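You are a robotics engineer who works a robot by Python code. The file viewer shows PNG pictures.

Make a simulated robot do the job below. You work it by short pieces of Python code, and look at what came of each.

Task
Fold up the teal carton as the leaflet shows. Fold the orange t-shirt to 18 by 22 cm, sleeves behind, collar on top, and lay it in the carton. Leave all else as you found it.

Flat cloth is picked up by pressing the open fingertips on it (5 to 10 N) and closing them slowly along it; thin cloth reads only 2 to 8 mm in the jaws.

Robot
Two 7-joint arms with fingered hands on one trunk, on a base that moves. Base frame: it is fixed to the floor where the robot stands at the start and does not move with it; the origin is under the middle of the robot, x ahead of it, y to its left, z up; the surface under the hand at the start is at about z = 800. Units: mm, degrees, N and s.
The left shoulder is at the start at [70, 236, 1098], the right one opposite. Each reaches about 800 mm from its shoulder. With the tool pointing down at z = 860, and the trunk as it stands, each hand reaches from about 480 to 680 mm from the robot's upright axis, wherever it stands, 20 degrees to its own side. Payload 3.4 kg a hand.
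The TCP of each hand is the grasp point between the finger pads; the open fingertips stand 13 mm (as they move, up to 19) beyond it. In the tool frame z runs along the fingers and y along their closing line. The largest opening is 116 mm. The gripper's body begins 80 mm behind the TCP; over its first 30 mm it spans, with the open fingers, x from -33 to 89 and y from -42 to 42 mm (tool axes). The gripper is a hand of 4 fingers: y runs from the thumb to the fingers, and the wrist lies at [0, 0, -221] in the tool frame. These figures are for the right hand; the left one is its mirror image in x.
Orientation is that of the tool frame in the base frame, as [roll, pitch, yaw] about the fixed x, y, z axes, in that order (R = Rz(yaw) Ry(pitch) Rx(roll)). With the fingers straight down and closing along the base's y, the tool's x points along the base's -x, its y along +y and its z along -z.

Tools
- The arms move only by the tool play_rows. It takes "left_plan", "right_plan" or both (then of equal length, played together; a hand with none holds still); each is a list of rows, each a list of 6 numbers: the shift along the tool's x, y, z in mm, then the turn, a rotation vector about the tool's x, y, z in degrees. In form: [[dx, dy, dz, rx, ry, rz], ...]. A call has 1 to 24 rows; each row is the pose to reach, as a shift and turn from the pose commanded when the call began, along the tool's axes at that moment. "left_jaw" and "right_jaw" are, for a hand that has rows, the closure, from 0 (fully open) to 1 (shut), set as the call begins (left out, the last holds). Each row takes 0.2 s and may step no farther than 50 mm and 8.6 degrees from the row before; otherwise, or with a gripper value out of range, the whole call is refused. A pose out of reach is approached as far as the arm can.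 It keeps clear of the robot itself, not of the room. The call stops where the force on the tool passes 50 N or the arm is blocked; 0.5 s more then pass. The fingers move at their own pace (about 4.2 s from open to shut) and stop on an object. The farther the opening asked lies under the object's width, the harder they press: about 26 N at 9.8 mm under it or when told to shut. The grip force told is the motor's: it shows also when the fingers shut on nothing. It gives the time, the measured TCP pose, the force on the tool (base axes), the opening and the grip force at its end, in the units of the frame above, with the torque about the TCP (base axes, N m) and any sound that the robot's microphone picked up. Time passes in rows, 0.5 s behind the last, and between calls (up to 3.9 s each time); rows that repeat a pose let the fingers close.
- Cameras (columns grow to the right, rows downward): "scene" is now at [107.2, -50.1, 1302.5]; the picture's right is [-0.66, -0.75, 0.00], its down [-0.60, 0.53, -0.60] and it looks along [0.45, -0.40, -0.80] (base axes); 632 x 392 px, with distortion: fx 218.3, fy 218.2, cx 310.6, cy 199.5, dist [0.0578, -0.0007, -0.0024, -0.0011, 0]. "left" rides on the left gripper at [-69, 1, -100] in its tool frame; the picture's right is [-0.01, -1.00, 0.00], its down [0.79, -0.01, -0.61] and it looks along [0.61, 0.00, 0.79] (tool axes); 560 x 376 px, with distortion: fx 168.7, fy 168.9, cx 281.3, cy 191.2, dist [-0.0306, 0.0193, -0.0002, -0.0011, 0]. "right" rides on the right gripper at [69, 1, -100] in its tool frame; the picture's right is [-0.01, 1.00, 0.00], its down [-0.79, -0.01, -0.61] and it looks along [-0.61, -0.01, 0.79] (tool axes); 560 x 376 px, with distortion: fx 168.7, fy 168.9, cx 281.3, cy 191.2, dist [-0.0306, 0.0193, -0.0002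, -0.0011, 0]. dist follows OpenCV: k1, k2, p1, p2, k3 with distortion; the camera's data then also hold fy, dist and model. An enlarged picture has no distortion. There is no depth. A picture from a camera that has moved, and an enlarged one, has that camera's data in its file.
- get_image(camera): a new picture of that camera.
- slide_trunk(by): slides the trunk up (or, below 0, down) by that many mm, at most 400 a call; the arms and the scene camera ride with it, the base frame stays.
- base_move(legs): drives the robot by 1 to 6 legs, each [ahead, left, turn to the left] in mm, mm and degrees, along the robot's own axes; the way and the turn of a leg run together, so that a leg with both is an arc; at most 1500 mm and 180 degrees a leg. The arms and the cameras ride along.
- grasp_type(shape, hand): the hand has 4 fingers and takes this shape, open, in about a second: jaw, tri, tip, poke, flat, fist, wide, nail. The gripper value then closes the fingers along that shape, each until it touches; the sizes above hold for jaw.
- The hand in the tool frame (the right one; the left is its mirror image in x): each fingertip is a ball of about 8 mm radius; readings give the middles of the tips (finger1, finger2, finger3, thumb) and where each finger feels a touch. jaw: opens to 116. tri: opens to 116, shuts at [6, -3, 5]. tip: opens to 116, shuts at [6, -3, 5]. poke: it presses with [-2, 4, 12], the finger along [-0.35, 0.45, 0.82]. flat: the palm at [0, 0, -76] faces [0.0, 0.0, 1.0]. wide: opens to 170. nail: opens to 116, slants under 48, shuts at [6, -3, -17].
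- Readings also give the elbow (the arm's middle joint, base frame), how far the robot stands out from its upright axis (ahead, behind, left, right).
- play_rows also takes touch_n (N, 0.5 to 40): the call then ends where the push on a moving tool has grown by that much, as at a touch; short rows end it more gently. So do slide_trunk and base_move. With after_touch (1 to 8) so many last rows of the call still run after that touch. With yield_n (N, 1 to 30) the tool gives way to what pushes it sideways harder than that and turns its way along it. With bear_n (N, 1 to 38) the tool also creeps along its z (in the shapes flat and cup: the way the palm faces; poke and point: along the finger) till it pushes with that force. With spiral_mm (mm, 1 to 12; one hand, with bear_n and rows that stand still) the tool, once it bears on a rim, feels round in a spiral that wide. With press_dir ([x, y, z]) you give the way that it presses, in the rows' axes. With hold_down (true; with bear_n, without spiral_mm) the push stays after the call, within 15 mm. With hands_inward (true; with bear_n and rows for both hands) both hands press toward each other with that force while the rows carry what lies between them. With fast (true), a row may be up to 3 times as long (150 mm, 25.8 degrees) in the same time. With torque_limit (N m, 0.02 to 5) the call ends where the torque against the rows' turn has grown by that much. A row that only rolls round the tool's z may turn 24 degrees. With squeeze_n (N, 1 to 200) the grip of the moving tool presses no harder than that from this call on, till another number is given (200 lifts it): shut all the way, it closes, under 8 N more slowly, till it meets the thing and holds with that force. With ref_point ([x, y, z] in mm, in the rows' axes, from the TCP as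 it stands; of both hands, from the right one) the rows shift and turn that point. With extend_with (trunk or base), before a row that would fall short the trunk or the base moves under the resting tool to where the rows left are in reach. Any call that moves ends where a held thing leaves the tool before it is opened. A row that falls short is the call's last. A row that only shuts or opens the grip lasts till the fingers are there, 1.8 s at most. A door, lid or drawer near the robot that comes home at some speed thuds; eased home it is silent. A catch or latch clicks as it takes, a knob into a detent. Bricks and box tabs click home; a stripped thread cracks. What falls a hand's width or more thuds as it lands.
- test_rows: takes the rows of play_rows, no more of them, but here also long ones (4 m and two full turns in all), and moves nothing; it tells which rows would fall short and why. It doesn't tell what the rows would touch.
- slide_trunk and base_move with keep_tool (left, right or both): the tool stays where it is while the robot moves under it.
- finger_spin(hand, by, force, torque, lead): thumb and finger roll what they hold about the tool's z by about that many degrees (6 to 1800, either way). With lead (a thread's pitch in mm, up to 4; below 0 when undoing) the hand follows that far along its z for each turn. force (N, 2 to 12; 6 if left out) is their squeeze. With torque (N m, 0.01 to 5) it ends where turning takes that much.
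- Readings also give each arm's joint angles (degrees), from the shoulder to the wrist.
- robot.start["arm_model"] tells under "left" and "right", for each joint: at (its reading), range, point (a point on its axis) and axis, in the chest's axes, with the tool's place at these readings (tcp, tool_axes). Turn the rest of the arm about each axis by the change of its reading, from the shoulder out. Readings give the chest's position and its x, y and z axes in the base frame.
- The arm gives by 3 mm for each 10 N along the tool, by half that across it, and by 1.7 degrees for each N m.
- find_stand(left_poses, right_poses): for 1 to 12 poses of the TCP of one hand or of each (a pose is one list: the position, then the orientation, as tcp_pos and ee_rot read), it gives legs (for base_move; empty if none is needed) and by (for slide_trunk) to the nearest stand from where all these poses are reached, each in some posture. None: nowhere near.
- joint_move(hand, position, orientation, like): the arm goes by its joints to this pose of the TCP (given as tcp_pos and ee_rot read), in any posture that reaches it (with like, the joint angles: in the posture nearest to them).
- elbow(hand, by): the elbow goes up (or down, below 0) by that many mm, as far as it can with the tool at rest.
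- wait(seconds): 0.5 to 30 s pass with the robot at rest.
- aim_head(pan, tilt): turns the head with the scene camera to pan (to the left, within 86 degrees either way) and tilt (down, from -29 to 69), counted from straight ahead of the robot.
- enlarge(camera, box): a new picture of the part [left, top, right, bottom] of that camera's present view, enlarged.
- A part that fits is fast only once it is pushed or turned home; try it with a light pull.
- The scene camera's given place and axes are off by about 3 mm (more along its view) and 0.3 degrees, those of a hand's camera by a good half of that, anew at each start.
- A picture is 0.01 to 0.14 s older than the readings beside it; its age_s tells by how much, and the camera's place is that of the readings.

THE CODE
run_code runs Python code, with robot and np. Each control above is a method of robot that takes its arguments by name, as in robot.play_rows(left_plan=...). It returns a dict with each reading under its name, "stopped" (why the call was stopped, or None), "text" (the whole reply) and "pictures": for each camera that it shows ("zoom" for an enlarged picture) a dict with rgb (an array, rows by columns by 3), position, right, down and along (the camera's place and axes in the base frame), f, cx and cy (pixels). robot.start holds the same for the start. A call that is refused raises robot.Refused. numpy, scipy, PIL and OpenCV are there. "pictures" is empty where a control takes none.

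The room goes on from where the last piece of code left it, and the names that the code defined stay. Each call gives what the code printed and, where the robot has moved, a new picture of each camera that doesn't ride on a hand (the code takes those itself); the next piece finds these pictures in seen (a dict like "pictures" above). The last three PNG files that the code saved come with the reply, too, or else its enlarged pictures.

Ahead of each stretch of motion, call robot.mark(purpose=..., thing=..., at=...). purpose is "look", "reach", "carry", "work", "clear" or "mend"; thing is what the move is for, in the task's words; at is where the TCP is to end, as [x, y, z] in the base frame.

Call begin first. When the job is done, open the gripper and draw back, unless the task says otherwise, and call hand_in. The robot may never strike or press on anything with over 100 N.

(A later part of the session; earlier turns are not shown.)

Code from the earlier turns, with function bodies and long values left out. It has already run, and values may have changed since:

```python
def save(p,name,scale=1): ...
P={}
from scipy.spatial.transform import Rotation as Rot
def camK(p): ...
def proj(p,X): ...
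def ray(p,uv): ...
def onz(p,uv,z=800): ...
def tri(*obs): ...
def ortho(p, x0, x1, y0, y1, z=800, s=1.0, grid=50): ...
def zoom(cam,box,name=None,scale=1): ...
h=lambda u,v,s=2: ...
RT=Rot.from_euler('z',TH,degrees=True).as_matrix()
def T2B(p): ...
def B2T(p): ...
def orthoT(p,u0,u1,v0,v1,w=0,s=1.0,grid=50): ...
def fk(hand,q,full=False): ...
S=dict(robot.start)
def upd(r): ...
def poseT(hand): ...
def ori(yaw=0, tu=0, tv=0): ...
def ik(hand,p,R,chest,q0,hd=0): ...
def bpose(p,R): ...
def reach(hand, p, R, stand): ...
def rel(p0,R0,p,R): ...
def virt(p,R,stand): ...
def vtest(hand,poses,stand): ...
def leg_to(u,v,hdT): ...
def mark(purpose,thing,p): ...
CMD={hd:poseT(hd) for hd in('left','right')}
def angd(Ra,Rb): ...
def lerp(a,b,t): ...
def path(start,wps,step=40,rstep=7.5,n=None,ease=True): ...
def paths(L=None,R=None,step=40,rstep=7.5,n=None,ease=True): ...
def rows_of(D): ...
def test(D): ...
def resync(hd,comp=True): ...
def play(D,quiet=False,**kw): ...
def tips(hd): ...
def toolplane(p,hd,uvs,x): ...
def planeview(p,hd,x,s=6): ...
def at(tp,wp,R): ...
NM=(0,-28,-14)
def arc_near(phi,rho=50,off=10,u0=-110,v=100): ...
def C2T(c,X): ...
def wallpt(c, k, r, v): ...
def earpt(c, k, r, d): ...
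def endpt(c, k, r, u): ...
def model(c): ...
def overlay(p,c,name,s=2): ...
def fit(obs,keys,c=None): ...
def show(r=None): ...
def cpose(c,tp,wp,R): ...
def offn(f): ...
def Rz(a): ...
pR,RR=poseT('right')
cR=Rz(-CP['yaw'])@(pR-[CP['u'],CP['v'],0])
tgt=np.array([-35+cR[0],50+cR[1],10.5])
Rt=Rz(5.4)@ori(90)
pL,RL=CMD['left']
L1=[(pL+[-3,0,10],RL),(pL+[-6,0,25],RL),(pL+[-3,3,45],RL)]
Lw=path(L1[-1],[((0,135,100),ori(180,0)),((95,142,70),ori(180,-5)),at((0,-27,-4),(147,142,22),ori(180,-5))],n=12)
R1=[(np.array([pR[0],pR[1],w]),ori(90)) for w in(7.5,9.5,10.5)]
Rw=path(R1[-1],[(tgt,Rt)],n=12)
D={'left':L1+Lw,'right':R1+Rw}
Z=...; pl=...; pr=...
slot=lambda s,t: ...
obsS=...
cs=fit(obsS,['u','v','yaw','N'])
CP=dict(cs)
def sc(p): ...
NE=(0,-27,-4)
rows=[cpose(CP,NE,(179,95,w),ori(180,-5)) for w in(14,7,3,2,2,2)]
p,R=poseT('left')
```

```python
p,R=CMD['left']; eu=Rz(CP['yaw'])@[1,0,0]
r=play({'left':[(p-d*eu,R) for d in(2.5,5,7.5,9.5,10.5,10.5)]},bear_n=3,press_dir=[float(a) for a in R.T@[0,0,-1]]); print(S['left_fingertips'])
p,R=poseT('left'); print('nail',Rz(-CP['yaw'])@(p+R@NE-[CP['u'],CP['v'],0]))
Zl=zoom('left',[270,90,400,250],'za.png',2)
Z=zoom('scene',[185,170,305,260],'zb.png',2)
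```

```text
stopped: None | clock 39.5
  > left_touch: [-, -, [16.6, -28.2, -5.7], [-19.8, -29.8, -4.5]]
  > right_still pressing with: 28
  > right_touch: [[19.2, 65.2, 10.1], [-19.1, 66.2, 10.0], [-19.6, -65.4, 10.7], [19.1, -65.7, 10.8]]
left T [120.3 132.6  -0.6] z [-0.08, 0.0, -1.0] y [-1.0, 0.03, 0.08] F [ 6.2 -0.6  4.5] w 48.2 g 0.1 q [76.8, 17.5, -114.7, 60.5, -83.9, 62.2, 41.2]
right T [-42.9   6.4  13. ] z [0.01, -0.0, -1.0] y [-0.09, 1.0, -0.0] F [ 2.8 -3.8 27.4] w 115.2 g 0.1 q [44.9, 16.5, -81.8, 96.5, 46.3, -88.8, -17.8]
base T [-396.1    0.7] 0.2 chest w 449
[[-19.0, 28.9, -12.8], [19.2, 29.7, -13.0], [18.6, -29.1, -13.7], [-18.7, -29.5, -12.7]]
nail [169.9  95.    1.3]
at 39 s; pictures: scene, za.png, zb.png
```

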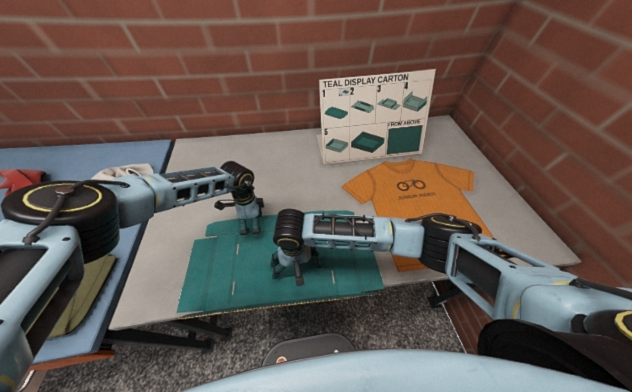

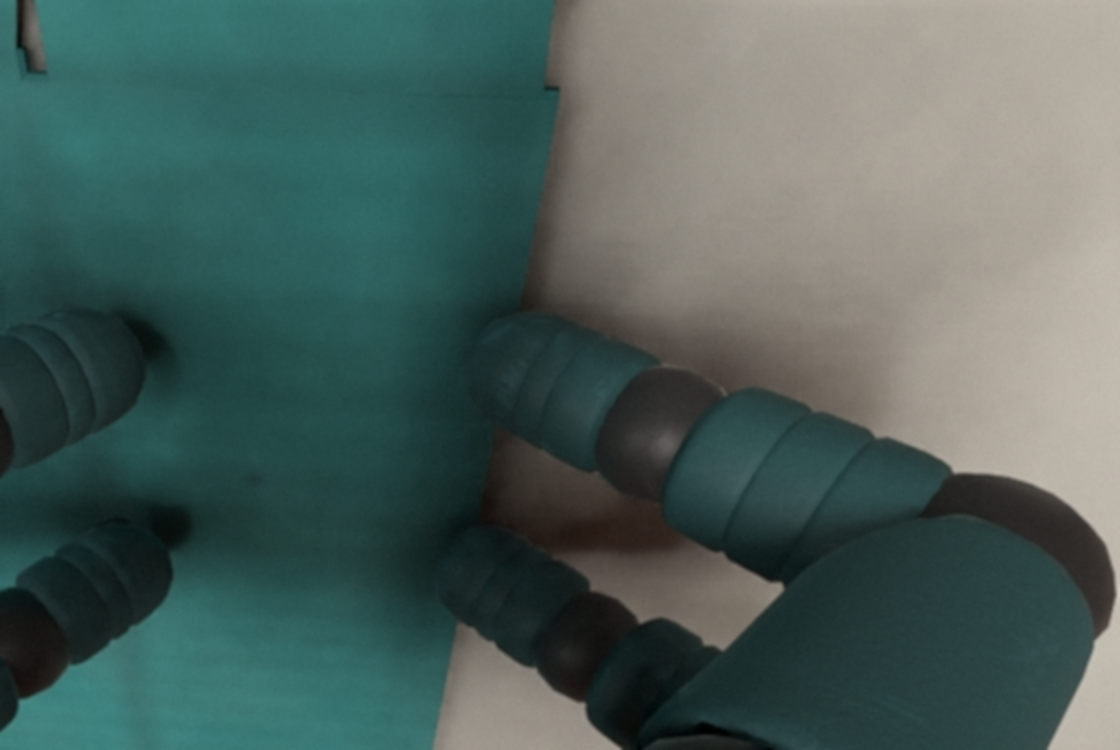

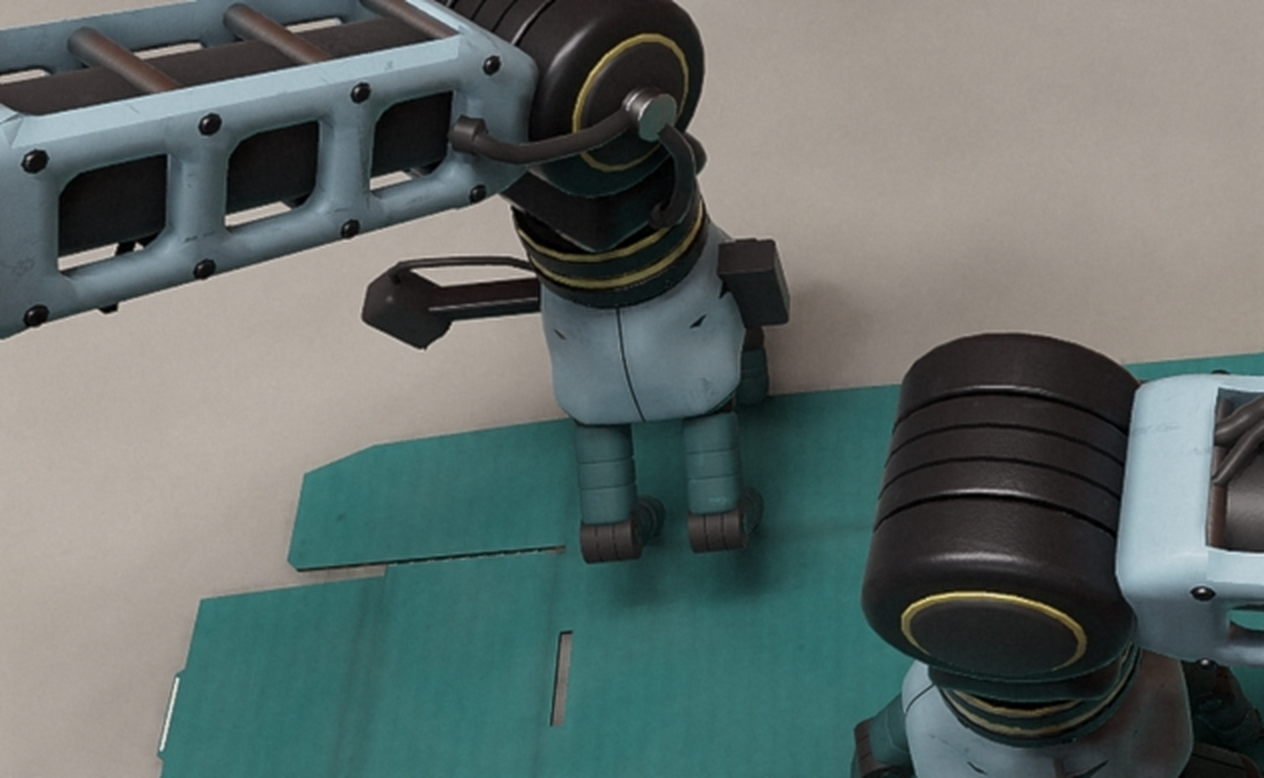

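```python
def arc_far(phi,rho,off,v=95,u0=110):
    a=np.radians(phi); return (u0+rho*np.cos(a)+off*np.sin(a),v,2+rho*np.sin(a)-off*np.cos(a))
rows=[cpose(CP,NE,arc_far(f,58,1.5),ori(180,-5)) for f in(2,4,7,10,14,18,22)]
r=play({'left':rows}); print(S['left_fingertips'])
Zl=zoom('left',[200,60,420,250],'za.png',2)
Z=zoom('scene',[185,170,305,260],'zb.png',2)
```

```text
stopped: None | clock 41.5
  > right_still pressing with: 28
  > right_touch: [[17.9, 65.9, 9.3], [-19.2, 65.8, 10.0], [-19.7, -65.8, 9.4], [19.4, -66.3, 9.1]]
left T [112.7 133.9  20.3] z [-0.08, 0.0, -1.0] y [-1.0, 0.03, 0.08] F [-0.1 -0.2 -1. ] w 48.2 g 0.1 q [79.8, 20.4, -114.6, 66.8, -84.1, 63.8, 44.1]
right T [-43.6   6.8  13.1] z [0.01, 0.0, -1.0] y [-0.09, 1.0, 0.0] F [ 2.4 -3.3 26.9] w 115.2 g 0.0 q [44.9, 16.5, -81.8, 96.5, 46.4, -88.7, -18.0]
base T [-396.2    0.7] 0.2 chest w 449
[[-19.0, 28.9, -12.8], [19.2, 29.7, -13.0], [19.8, -29.1, -12.9], [-18.7, -29.5, -12.7]]
at 42 s; pictures: scene, za.png, zb.png
```

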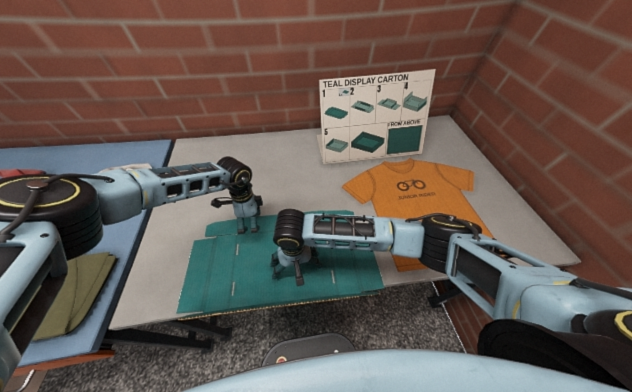

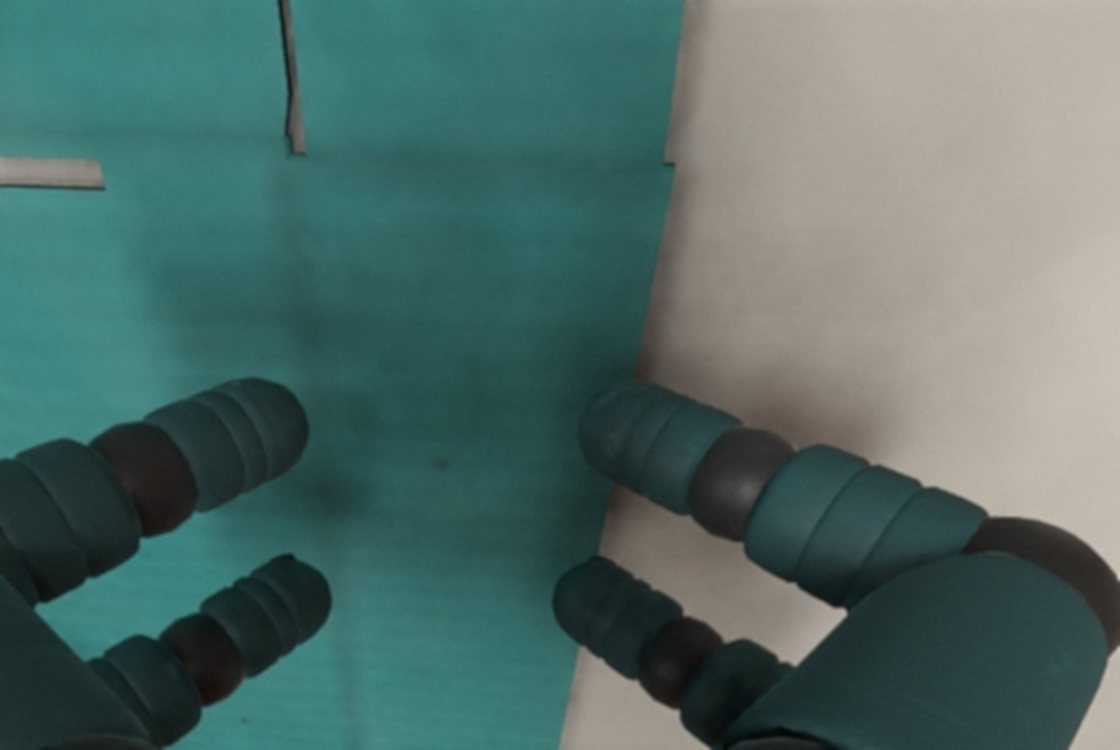

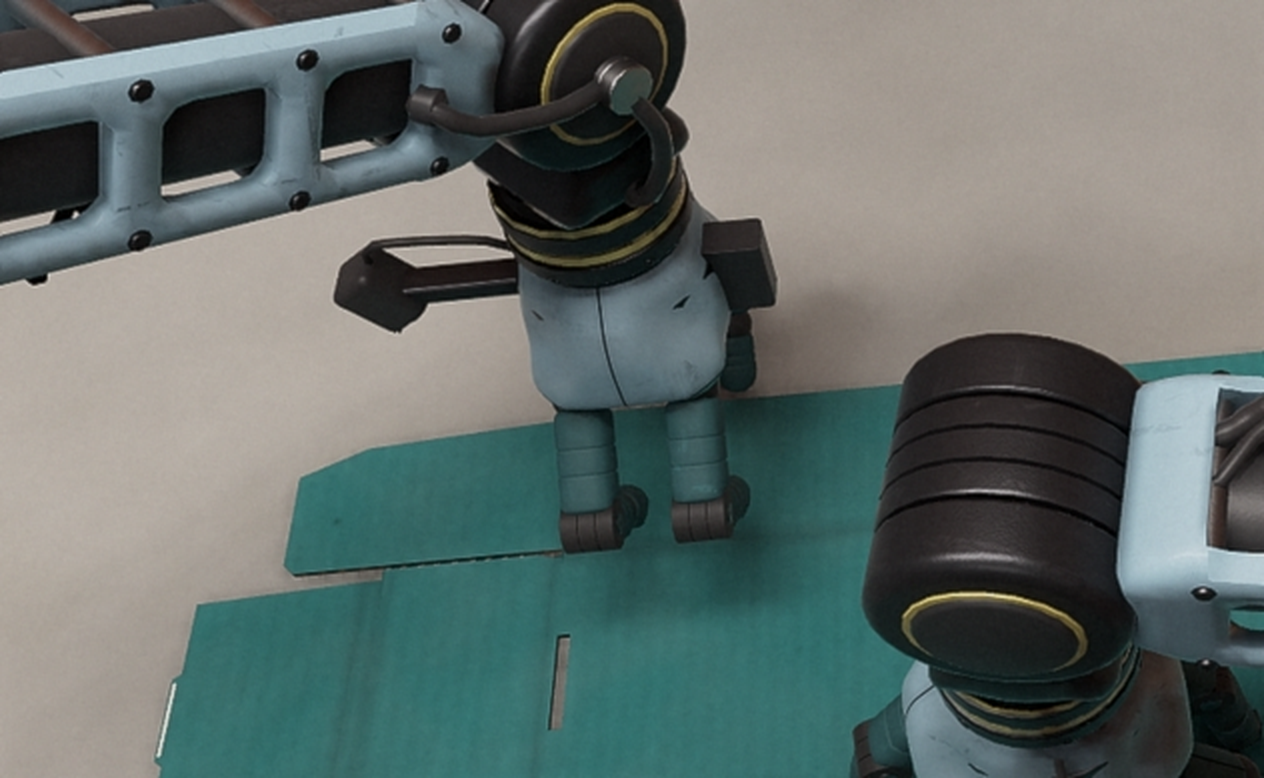

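```python
CP.update(u=-26.7,v=43.5,yaw=-1.9)
mark('mend','teal carton',(-88,13,13))
resync('right'); pR=poseT('right')[0]; Rn=Rz(-1.9)@ori(180)
land=C2T(CP,(-31,-30,0))
Rw=[((pR[0],pR[1],24),Rz(5.4)@ori(90)),((-48,9,34),ori(125)),((land[0]+2,land[1],30),Rz(-1.9)@ori(170)),((land[0],land[1],18),Rn)]
rowsR=path(CMD['right'],Rw,step=14,rstep=7.5,ease=False)
rowsR+=[(np.array([land[0],land[1],w]),Rn) for w in(13.5,11.5)]
rowsR+=[(np.array([land[0]-d,land[1],11.5]),Rz(-1.9+1.9*d/33)@ori(180)) for d in(4,10,17,24,30,33)]
Lend=at(NM,(133,138,48),ori(180,-22))
rowsL=path(CMD['left'],[(CMD['left'][0]+[0,2,22],ori(180,-10)),Lend],n=10); rowsL+=[rowsL[-1]]*(len(rowsR)-10)
D={'left':rowsL,'right':rowsR}
if test(D):
    r=play(D)
    Z=sc(zoom('scene',[170,190,400,350])); c=dict(CP); c.update(u=-55,v=43.5,yaw=0); overlay(Z,c,'o.png')
    pl=robot.get_image(camera='left')['pictures']['left'];overlay(pl,c,'l.png')
    pr=robot.get_image(camera='right')['pictures']['right'];overlay(pr,c,'r.png')
```

```text
21 rows: every row is in reach
stopped: None | clock 46.3
  > right_touch: [[18.9, 66.0, 11.5], [-18.4, 66.4, 10.8], [-18.7, -68.6, 10.0], [18.4, -66.7, 9.3]]
left T [100.4 138.8  44.6] z [-0.37, -0.0, -0.93] y [-0.93, -0.0, 0.37] F [ 0.5  0.4 -0.4] w 48.2 g 0.2 q [76.8, 12.2, -109.8, 45.7, -71.4, 83.3, 30.9]
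right T [-90.5  14.9  13.5] z [-0.0, 0.01, -1.0] y [-1.0, -0.0, 0.0] F [ 5.2 -0.5 12. ] w 114.5 g 0.1 q [54.9, 16.9, -96.9, 103.7, 53.1, -82.4, -88.5]
base T [-396.1    0.7] 0.2 chest w 449
at 46 s; pictures: scene, o.png, l.png, r.png
```

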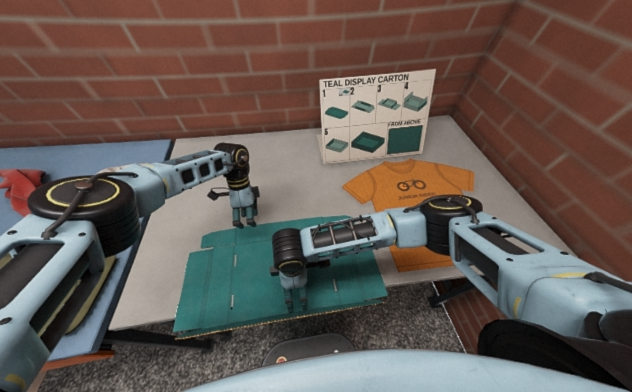

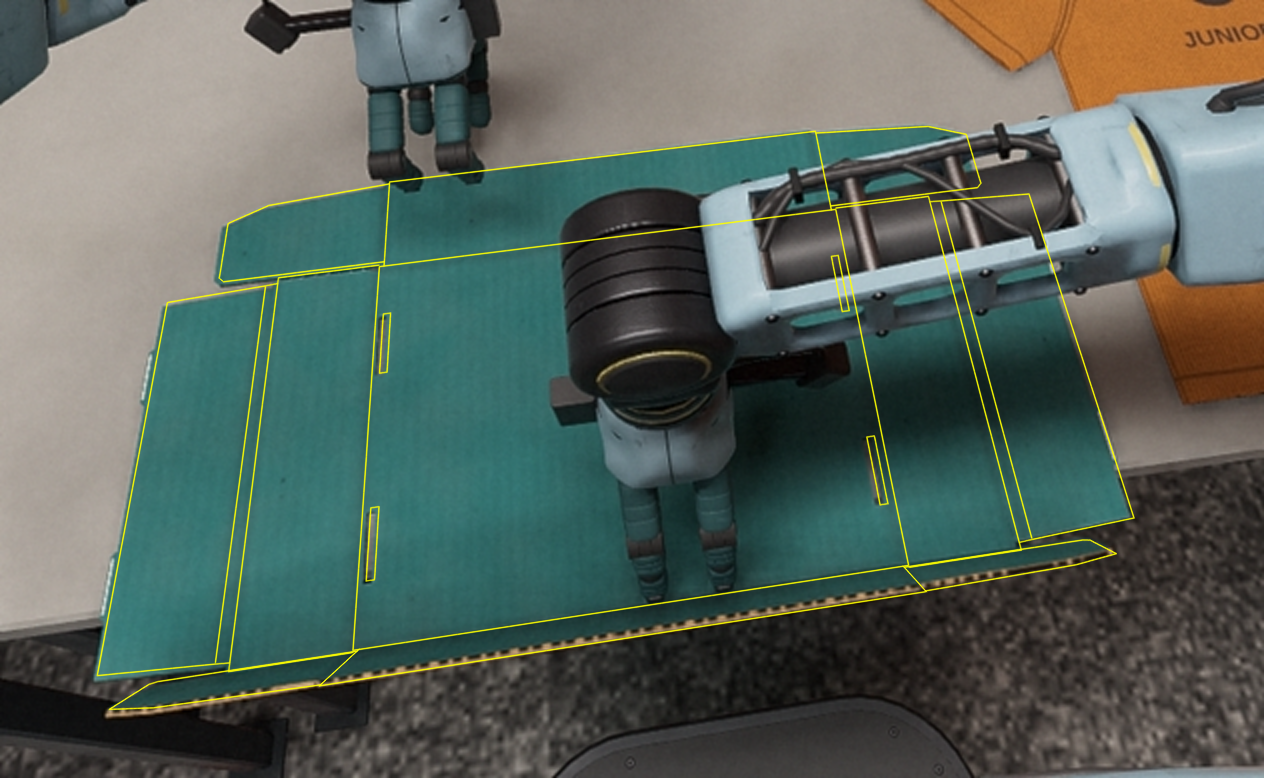

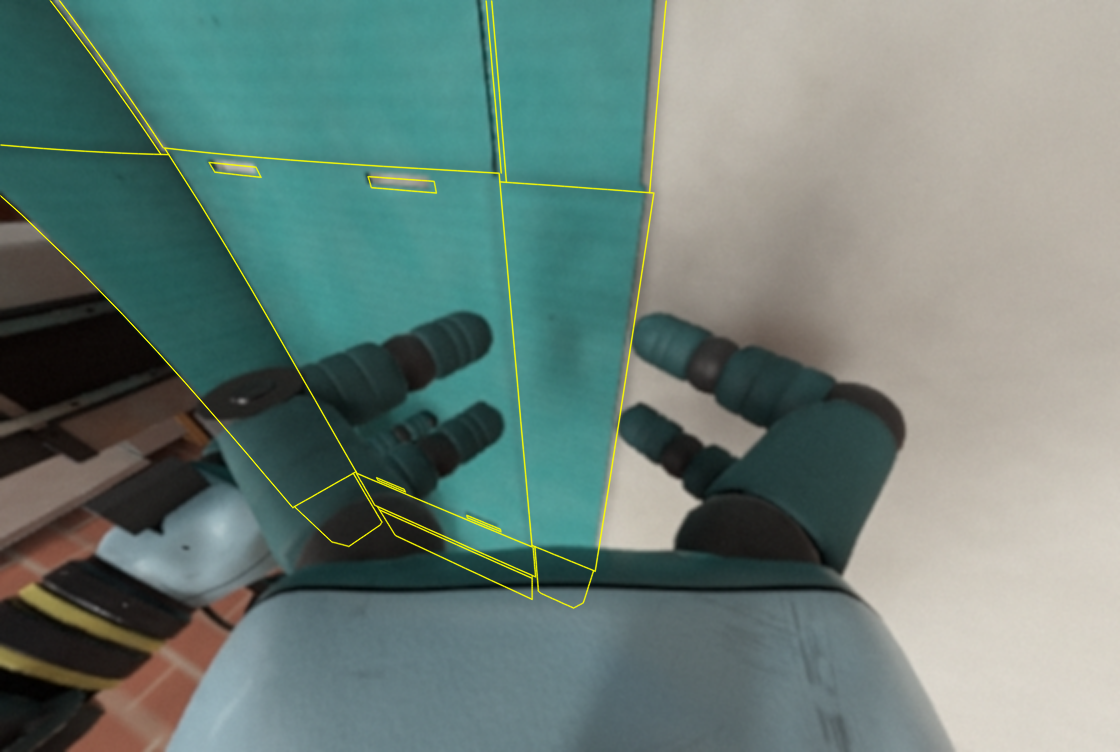

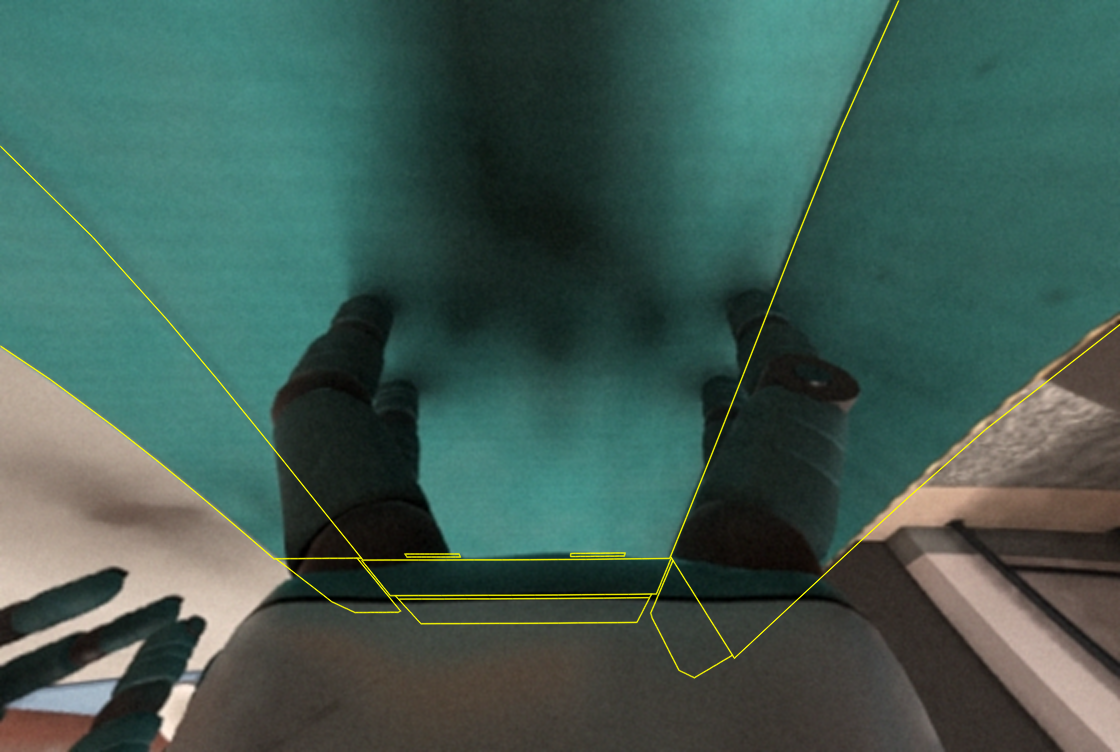

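```python
CP.update(u=-56,v=44.5,yaw=0.2)
def rot_about(pose,c,rv):
    Q=Rot.from_rotvec(np.radians(rv)).as_matrix(); c=np.array(c,float); return (c+Q@(pose[0]-c),Q@pose[1])
mark('work','teal carton',(-92,15,18))
p=poseT('right')[0]; Rlevel=(np.array([p[0]-0.5,p[1],12.0]),CMD['right'][1])
rows=[rot_about(Rlevel,(-131,0,0),(0,-a,0)) for a in(1,2.5,4,5.5,6.6,7,7)]
r=play({'right':rows},bear_n=8,hold_down=True)
pl=robot.get_image(camera='left')['pictures']['left'];overlay(pl,CP,'l.png')
Z=sc(zoom('scene',[170,190,400,350])); overlay(Z,CP,'o.png')
```

```text
stopped: None | clock 48.4
  > right_still pressing with: 8
  > right_touch: [[19.0, 66.5, 11.6], [-18.8, 65.3, 10.4], [-17.9, -65.8, 12.0], [17.7, -65.9, 12.5]]
left T [100.3 138.9  44.8] z [-0.37, -0.0, -0.93] y [-0.93, -0.0, 0.37] F [ 0.5 -0.2 -0.3] w 48.2 g 0.1 q [76.8, 12.2, -109.8, 45.7, -71.4, 83.3, 30.8]
right T [-93.8  15.   18.1] z [0.11, 0.0, -0.99] y [-0.99, -0.0, -0.11] F [-0.   0.1  7.8] w 115.0 g 0.1 q [55.2, 16.7, -99.6, 108.2, 45.6, -84.2, -82.5]
base T [-396.2    0.7] 0.2 chest w 449
at 48 s; pictures: scene, l.png, o.png
```

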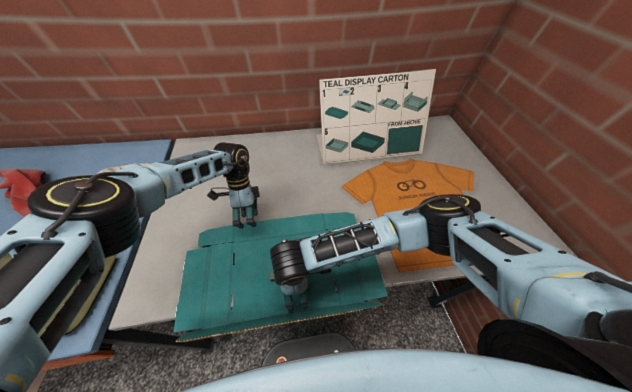

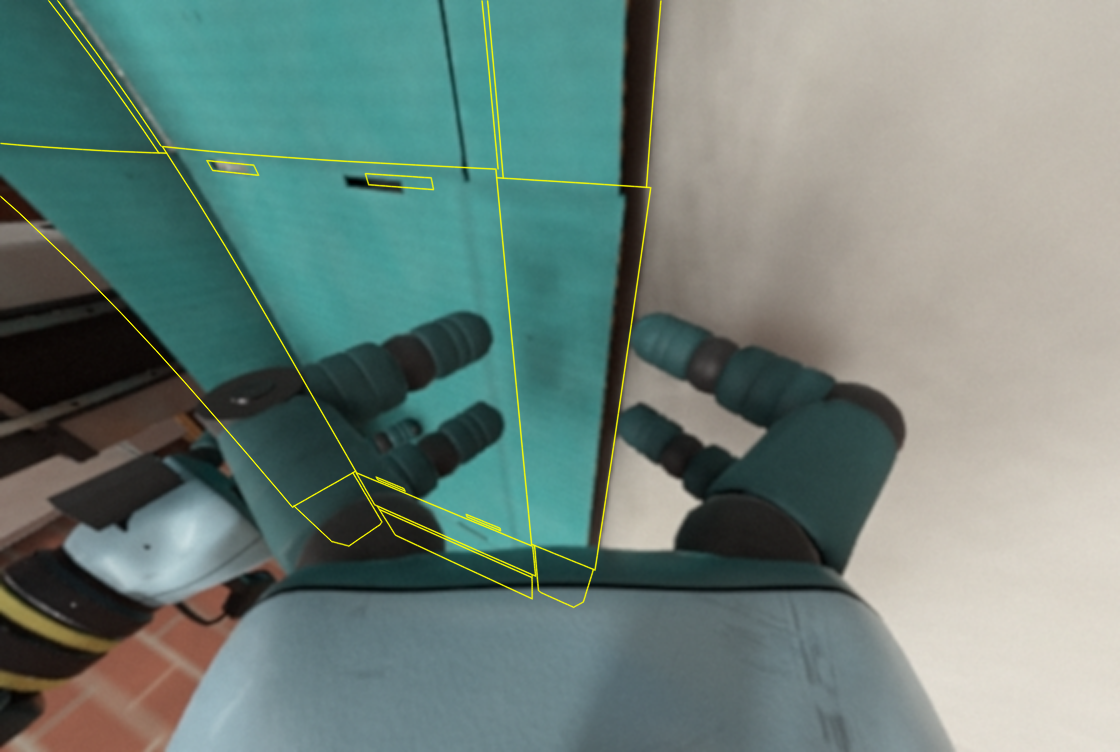

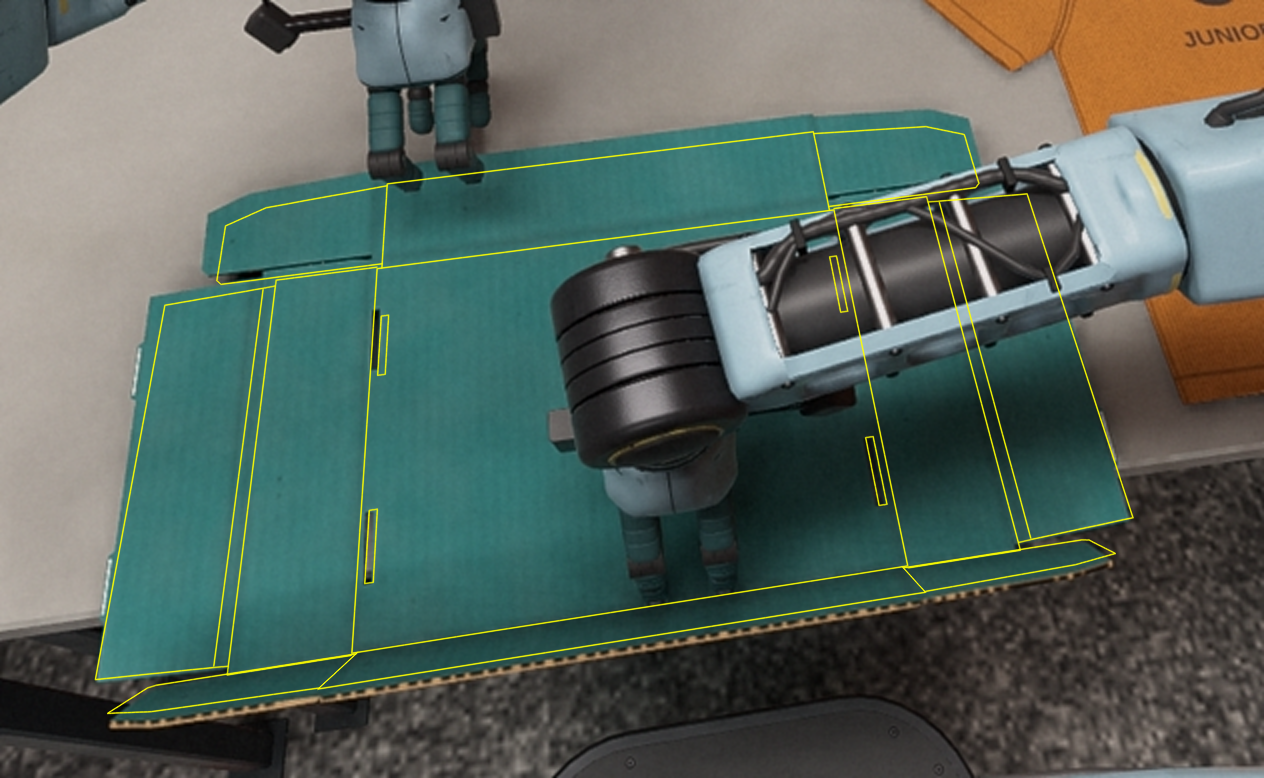

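```python
X,e=tri((pl,h(622,195)),(Z,h(376,167))); E=B2T(X); print(E,e)
if 20<E[2]<36 and 108<E[0]<120:
    w=E[2]-2-15
    W=[at(NM,(E[0]+14,138,34),ori(180,-23)),at(NM,(E[0]+13,138,max(w,11)),ori(180,-23)),at(NM,(E[0]-9,138,max(w,11)),ori(180,-24))]
    rows=path(CMD['left'],W[:2],step=10,ease=False)+path(W[1],W[2:],step=6,ease=False)
    D={'left':rows}
    if test(D):
        r=play(D)
        pl=robot.get_image(camera='left')['pictures']['left'];save(pl,'l.png',2); print(tips('left'))
```

```text
[112.3 191.7  29.1] [0.7, 0.7]
8 rows: every row is in reach
stopped: None | clock 50.6
  > right_still pressing with: 8
  > right_touch: [[19.7, 67.9, 11.4], [-19.1, 65.4, 10.7], [-18.5, -64.8, 12.4], [17.5, -65.9, 12.2]]
left T [ 70.6 139.   10.4] z [-0.41, -0.01, -0.91] y [-0.91, 0.0, 0.41] F [ 0.2 -0.  -0.8] w 48.2 g 0.2 q [73.1, 13.8, -110.6, 49.1, -72.1, 80.4, 32.2]
right T [-93.3  14.8  18.4] z [0.11, -0.0, -0.99] y [-0.99, -0.0, -0.11] F [1.9 0.5 8.3] w 115.6 g 0.1 q [55.2, 16.7, -99.6, 108.2, 45.6, -84.4, -82.5]
base T [-396.2    0.7] 0.2 chest w 449
[[ 49.4 158.1  33.7]
 [ 48.8 119.9  34.5]
 [102.4 119.2  10.5]
 [102.7 157.7   9.9]]
at 51 s; pictures: scene, l.png
```

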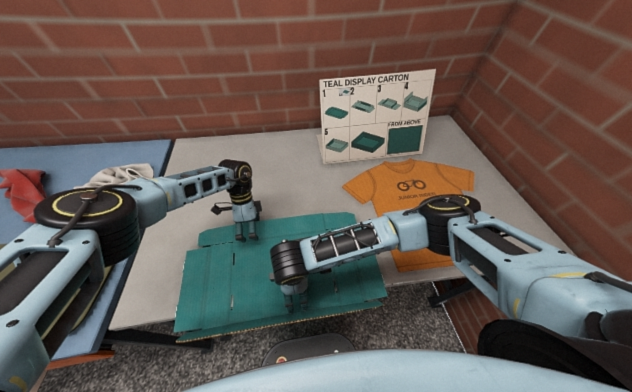

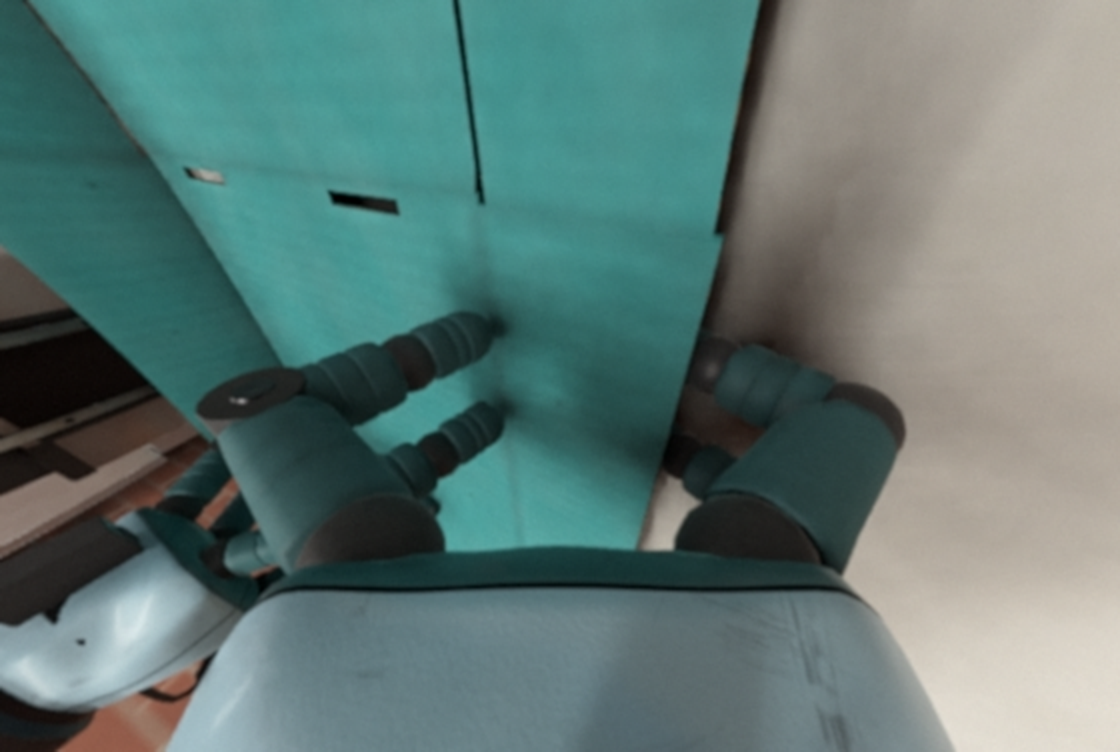

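```python
mark('work','teal carton',(-10,138,25))
rows=[rot_about(Rlevel,(-131,0,0),(0,-a,0)) for a in(6,4,2,0.5,0,0,0)]
r=play({'right':rows},bear_n=30,hold_down=True)
CP.update(u=-57,v=44.7,yaw=0.2)
def tl(f): return -24+19*np.clip((f-20)/100,0,1)
rows=[cpose(CP,NM,arc_far(f,50,10+1.5*np.clip((f-120)/28,0,1),94),ori(180,tl(f))) for f in list(range(28,141,8))+[146,149]]
D={'left':rows}
if test(D):
    r=play(D)
    pl=robot.get_image(camera='left')['pictures']['left'];c=dict(CP);c['F']=140;overlay(pl,c,'l.png')
    Z=sc(zoom('scene',[170,190,400,350])); overlay(Z,c,'o.png')
```

```text
stopped: None | clock 52.4
  > left_touch: [-, -, [19.4, -34.2, -28.3], [-18.4, -33.9, -28.9]]
  > right_still pressing with: 30
  > right_touch: [[19.1, 68.2, 10.5], [-18.9, 67.8, 9.5], [-18.7, -65.5, 10.3], [18.9, -66.2, 9.6]]
left T [ 69.3 139.1   9. ] z [-0.41, -0.01, -0.91] y [-0.91, 0.0, 0.41] F [ 1.3  0.  -7.5] w 47.9 g 0.1 q [72.6, 13.1, -110.5, 47.4, -71.8, 81.0, 31.4]
right T [-90.7  15.4  13.6] z [0.01, 0.0, -1.0] y [-1.0, -0.0, -0.01] F [-4.9 -4.1 29.4] w 115.9 g 0.0 q [55.0, 16.6, -97.3, 103.8, 52.2, -82.5, -88.0]
base T [-396.2    0.7] 0.2 chest w 449
17 rows: every row is in reach
stopped: None | clock 56.6
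  > left_touch: [-, -, [18.7, -27.9, -4.7], [-17.7, -27.5, -5.3]]
  > right_still pressing with: 30
  > right_touch: [[19.4, 66.7, 10.6], [-19.5, 66.3, 9.4], [-19.2, -66.9, 10.1], [18.7, -66.7, 9.8]]
left T [-11.2 139.5  29.7] z [-0.07, -0.0, -1.0] y [-1.0, -0.01, 0.07] F [9.2 1.  7.6] w 47.3 g 0.1 q [85.3, 35.6, -121.1, 104.6, -99.0, 59.7, 71.8]
right T [-92.3  15.8  13. ] z [-0.0, 0.0, -1.0] y [-1.0, -0.01, 0.0] F [-5.8 -0.6 29.9] w 115.7 g 0.0 q [55.0, 16.6, -97.1, 103.4, 53.1, -82.4, -89.1]
base T [-396.1    0.7] 0.2 chest w 449
at 57 s; pictures: scene, l.png, o.png
```

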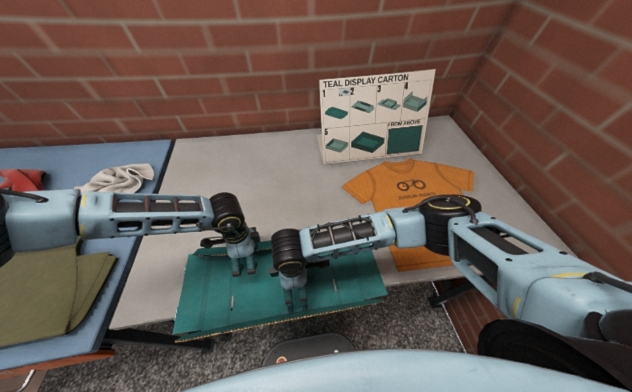

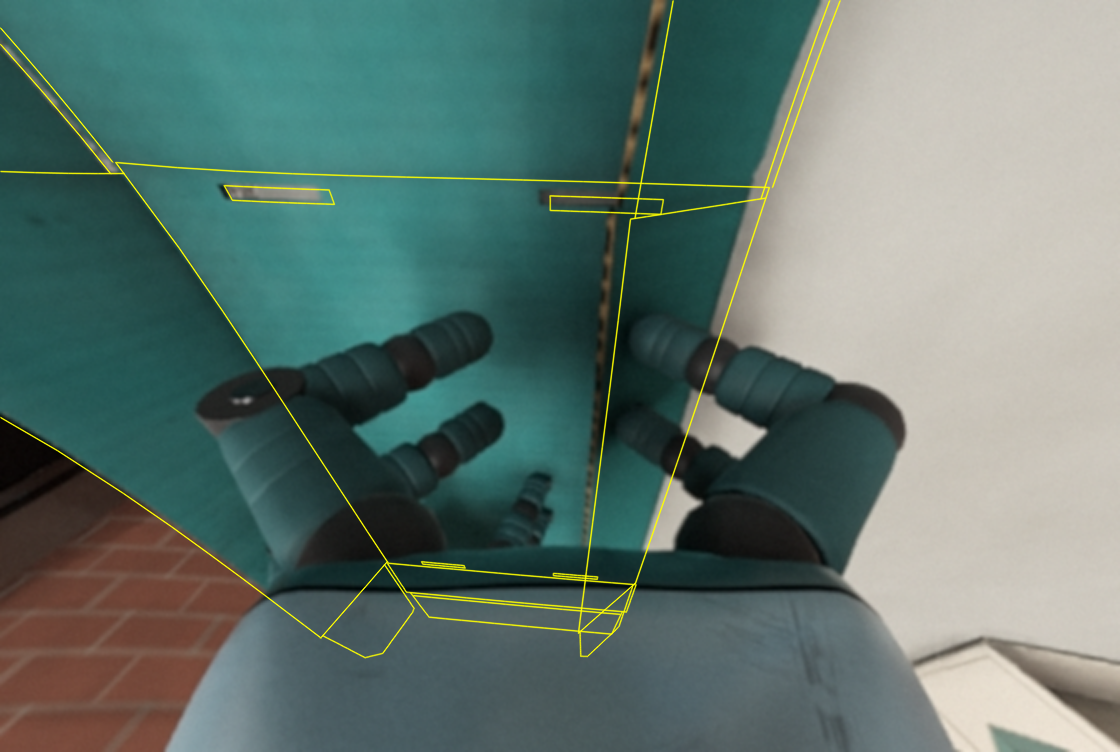

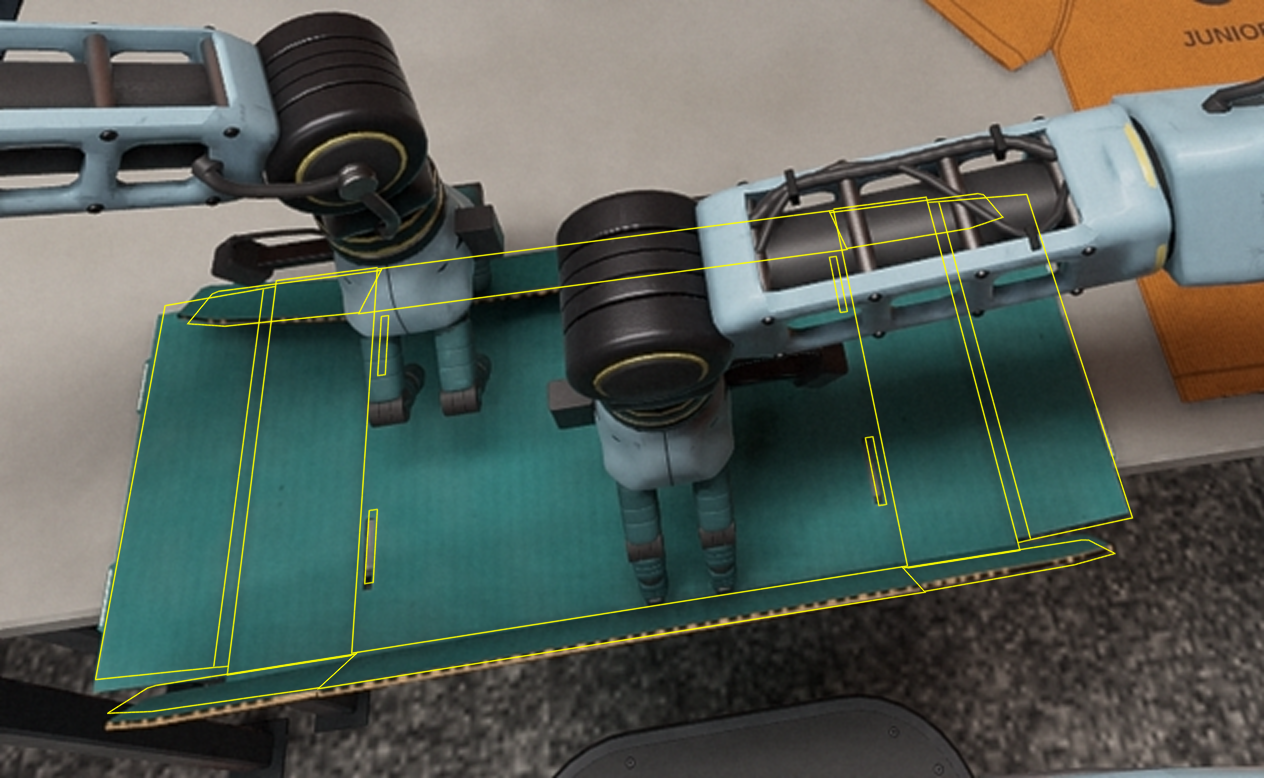

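```python
mark('clear','teal carton',(75,175,100))
CP.update(u=-59,v=45.3,yaw=0.9)
CMD['left']=D['left'][-1]
rows=[cpose(CP,NM,arc_far(f,50,10.5,94),ori(180,-5)) for f in(138,124,110,96,82,70)]
rows+=path(rows[-1],[(rows[-1][0]+[10,4,22],ori(180,-3)),(rows[-1][0]+[18,30,62],ori(180,0))],step=20,ease=False)
r=play({'left':rows},quiet=True)
show(robot.grasp_type(shape='jaw',hand='left'))
Z=sc(zoom('scene',[160,190,400,350])); CP['F']=69; overlay(Z,CP,'o.png')
pl=robot.get_image(camera='left')['pictures']['left'];overlay(pl,CP,'l.png')
pr=robot.get_image(camera='right')['pictures']['right'];overlay(pr,CP,'r.png')
ps=sc(robot.get_image(camera='scene')['pictures']['scene'])
X,e=tri((sc(P['scene']),(104,318)),(ps,(67,362))); print('blue corner',B2T(X),e)
```

```text
stopped: None | clock 61.0
  > right_still pressing with: 30
  > right_touch: [[19.2, 65.9, 10.1], [-19.2, 65.9, 10.1], [-19.1, -66.0, 10.0], [18.8, -66.5, 10.4]]
left T [ 63.9 172.1  94.9] z [0.0, -0.01, -1.0] y [-1.0, -0.0, -0.0] F [ 0.1 -0.4 -0.7] w 112.8 g 0.2 q [92.4, 39.8, -116.8, 99.2, -92.1, 64.5, 59.2]
right T [-92.2  15.8  13. ] z [-0.0, 0.01, -1.0] y [-1.0, -0.01, 0.0] F [-4.4 -1.1 29.4] w 115.2 g 0.0 q [54.9, 16.6, -97.2, 103.3, 53.0, -82.1, -89.1]
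base T [-396.2    0.7] 0.2 chest w 450
blue corner [-200.3  455.5   69.4] [20.7, 20.7]
at 61 s; pictures: scene, o.png, l.png, r.png
```

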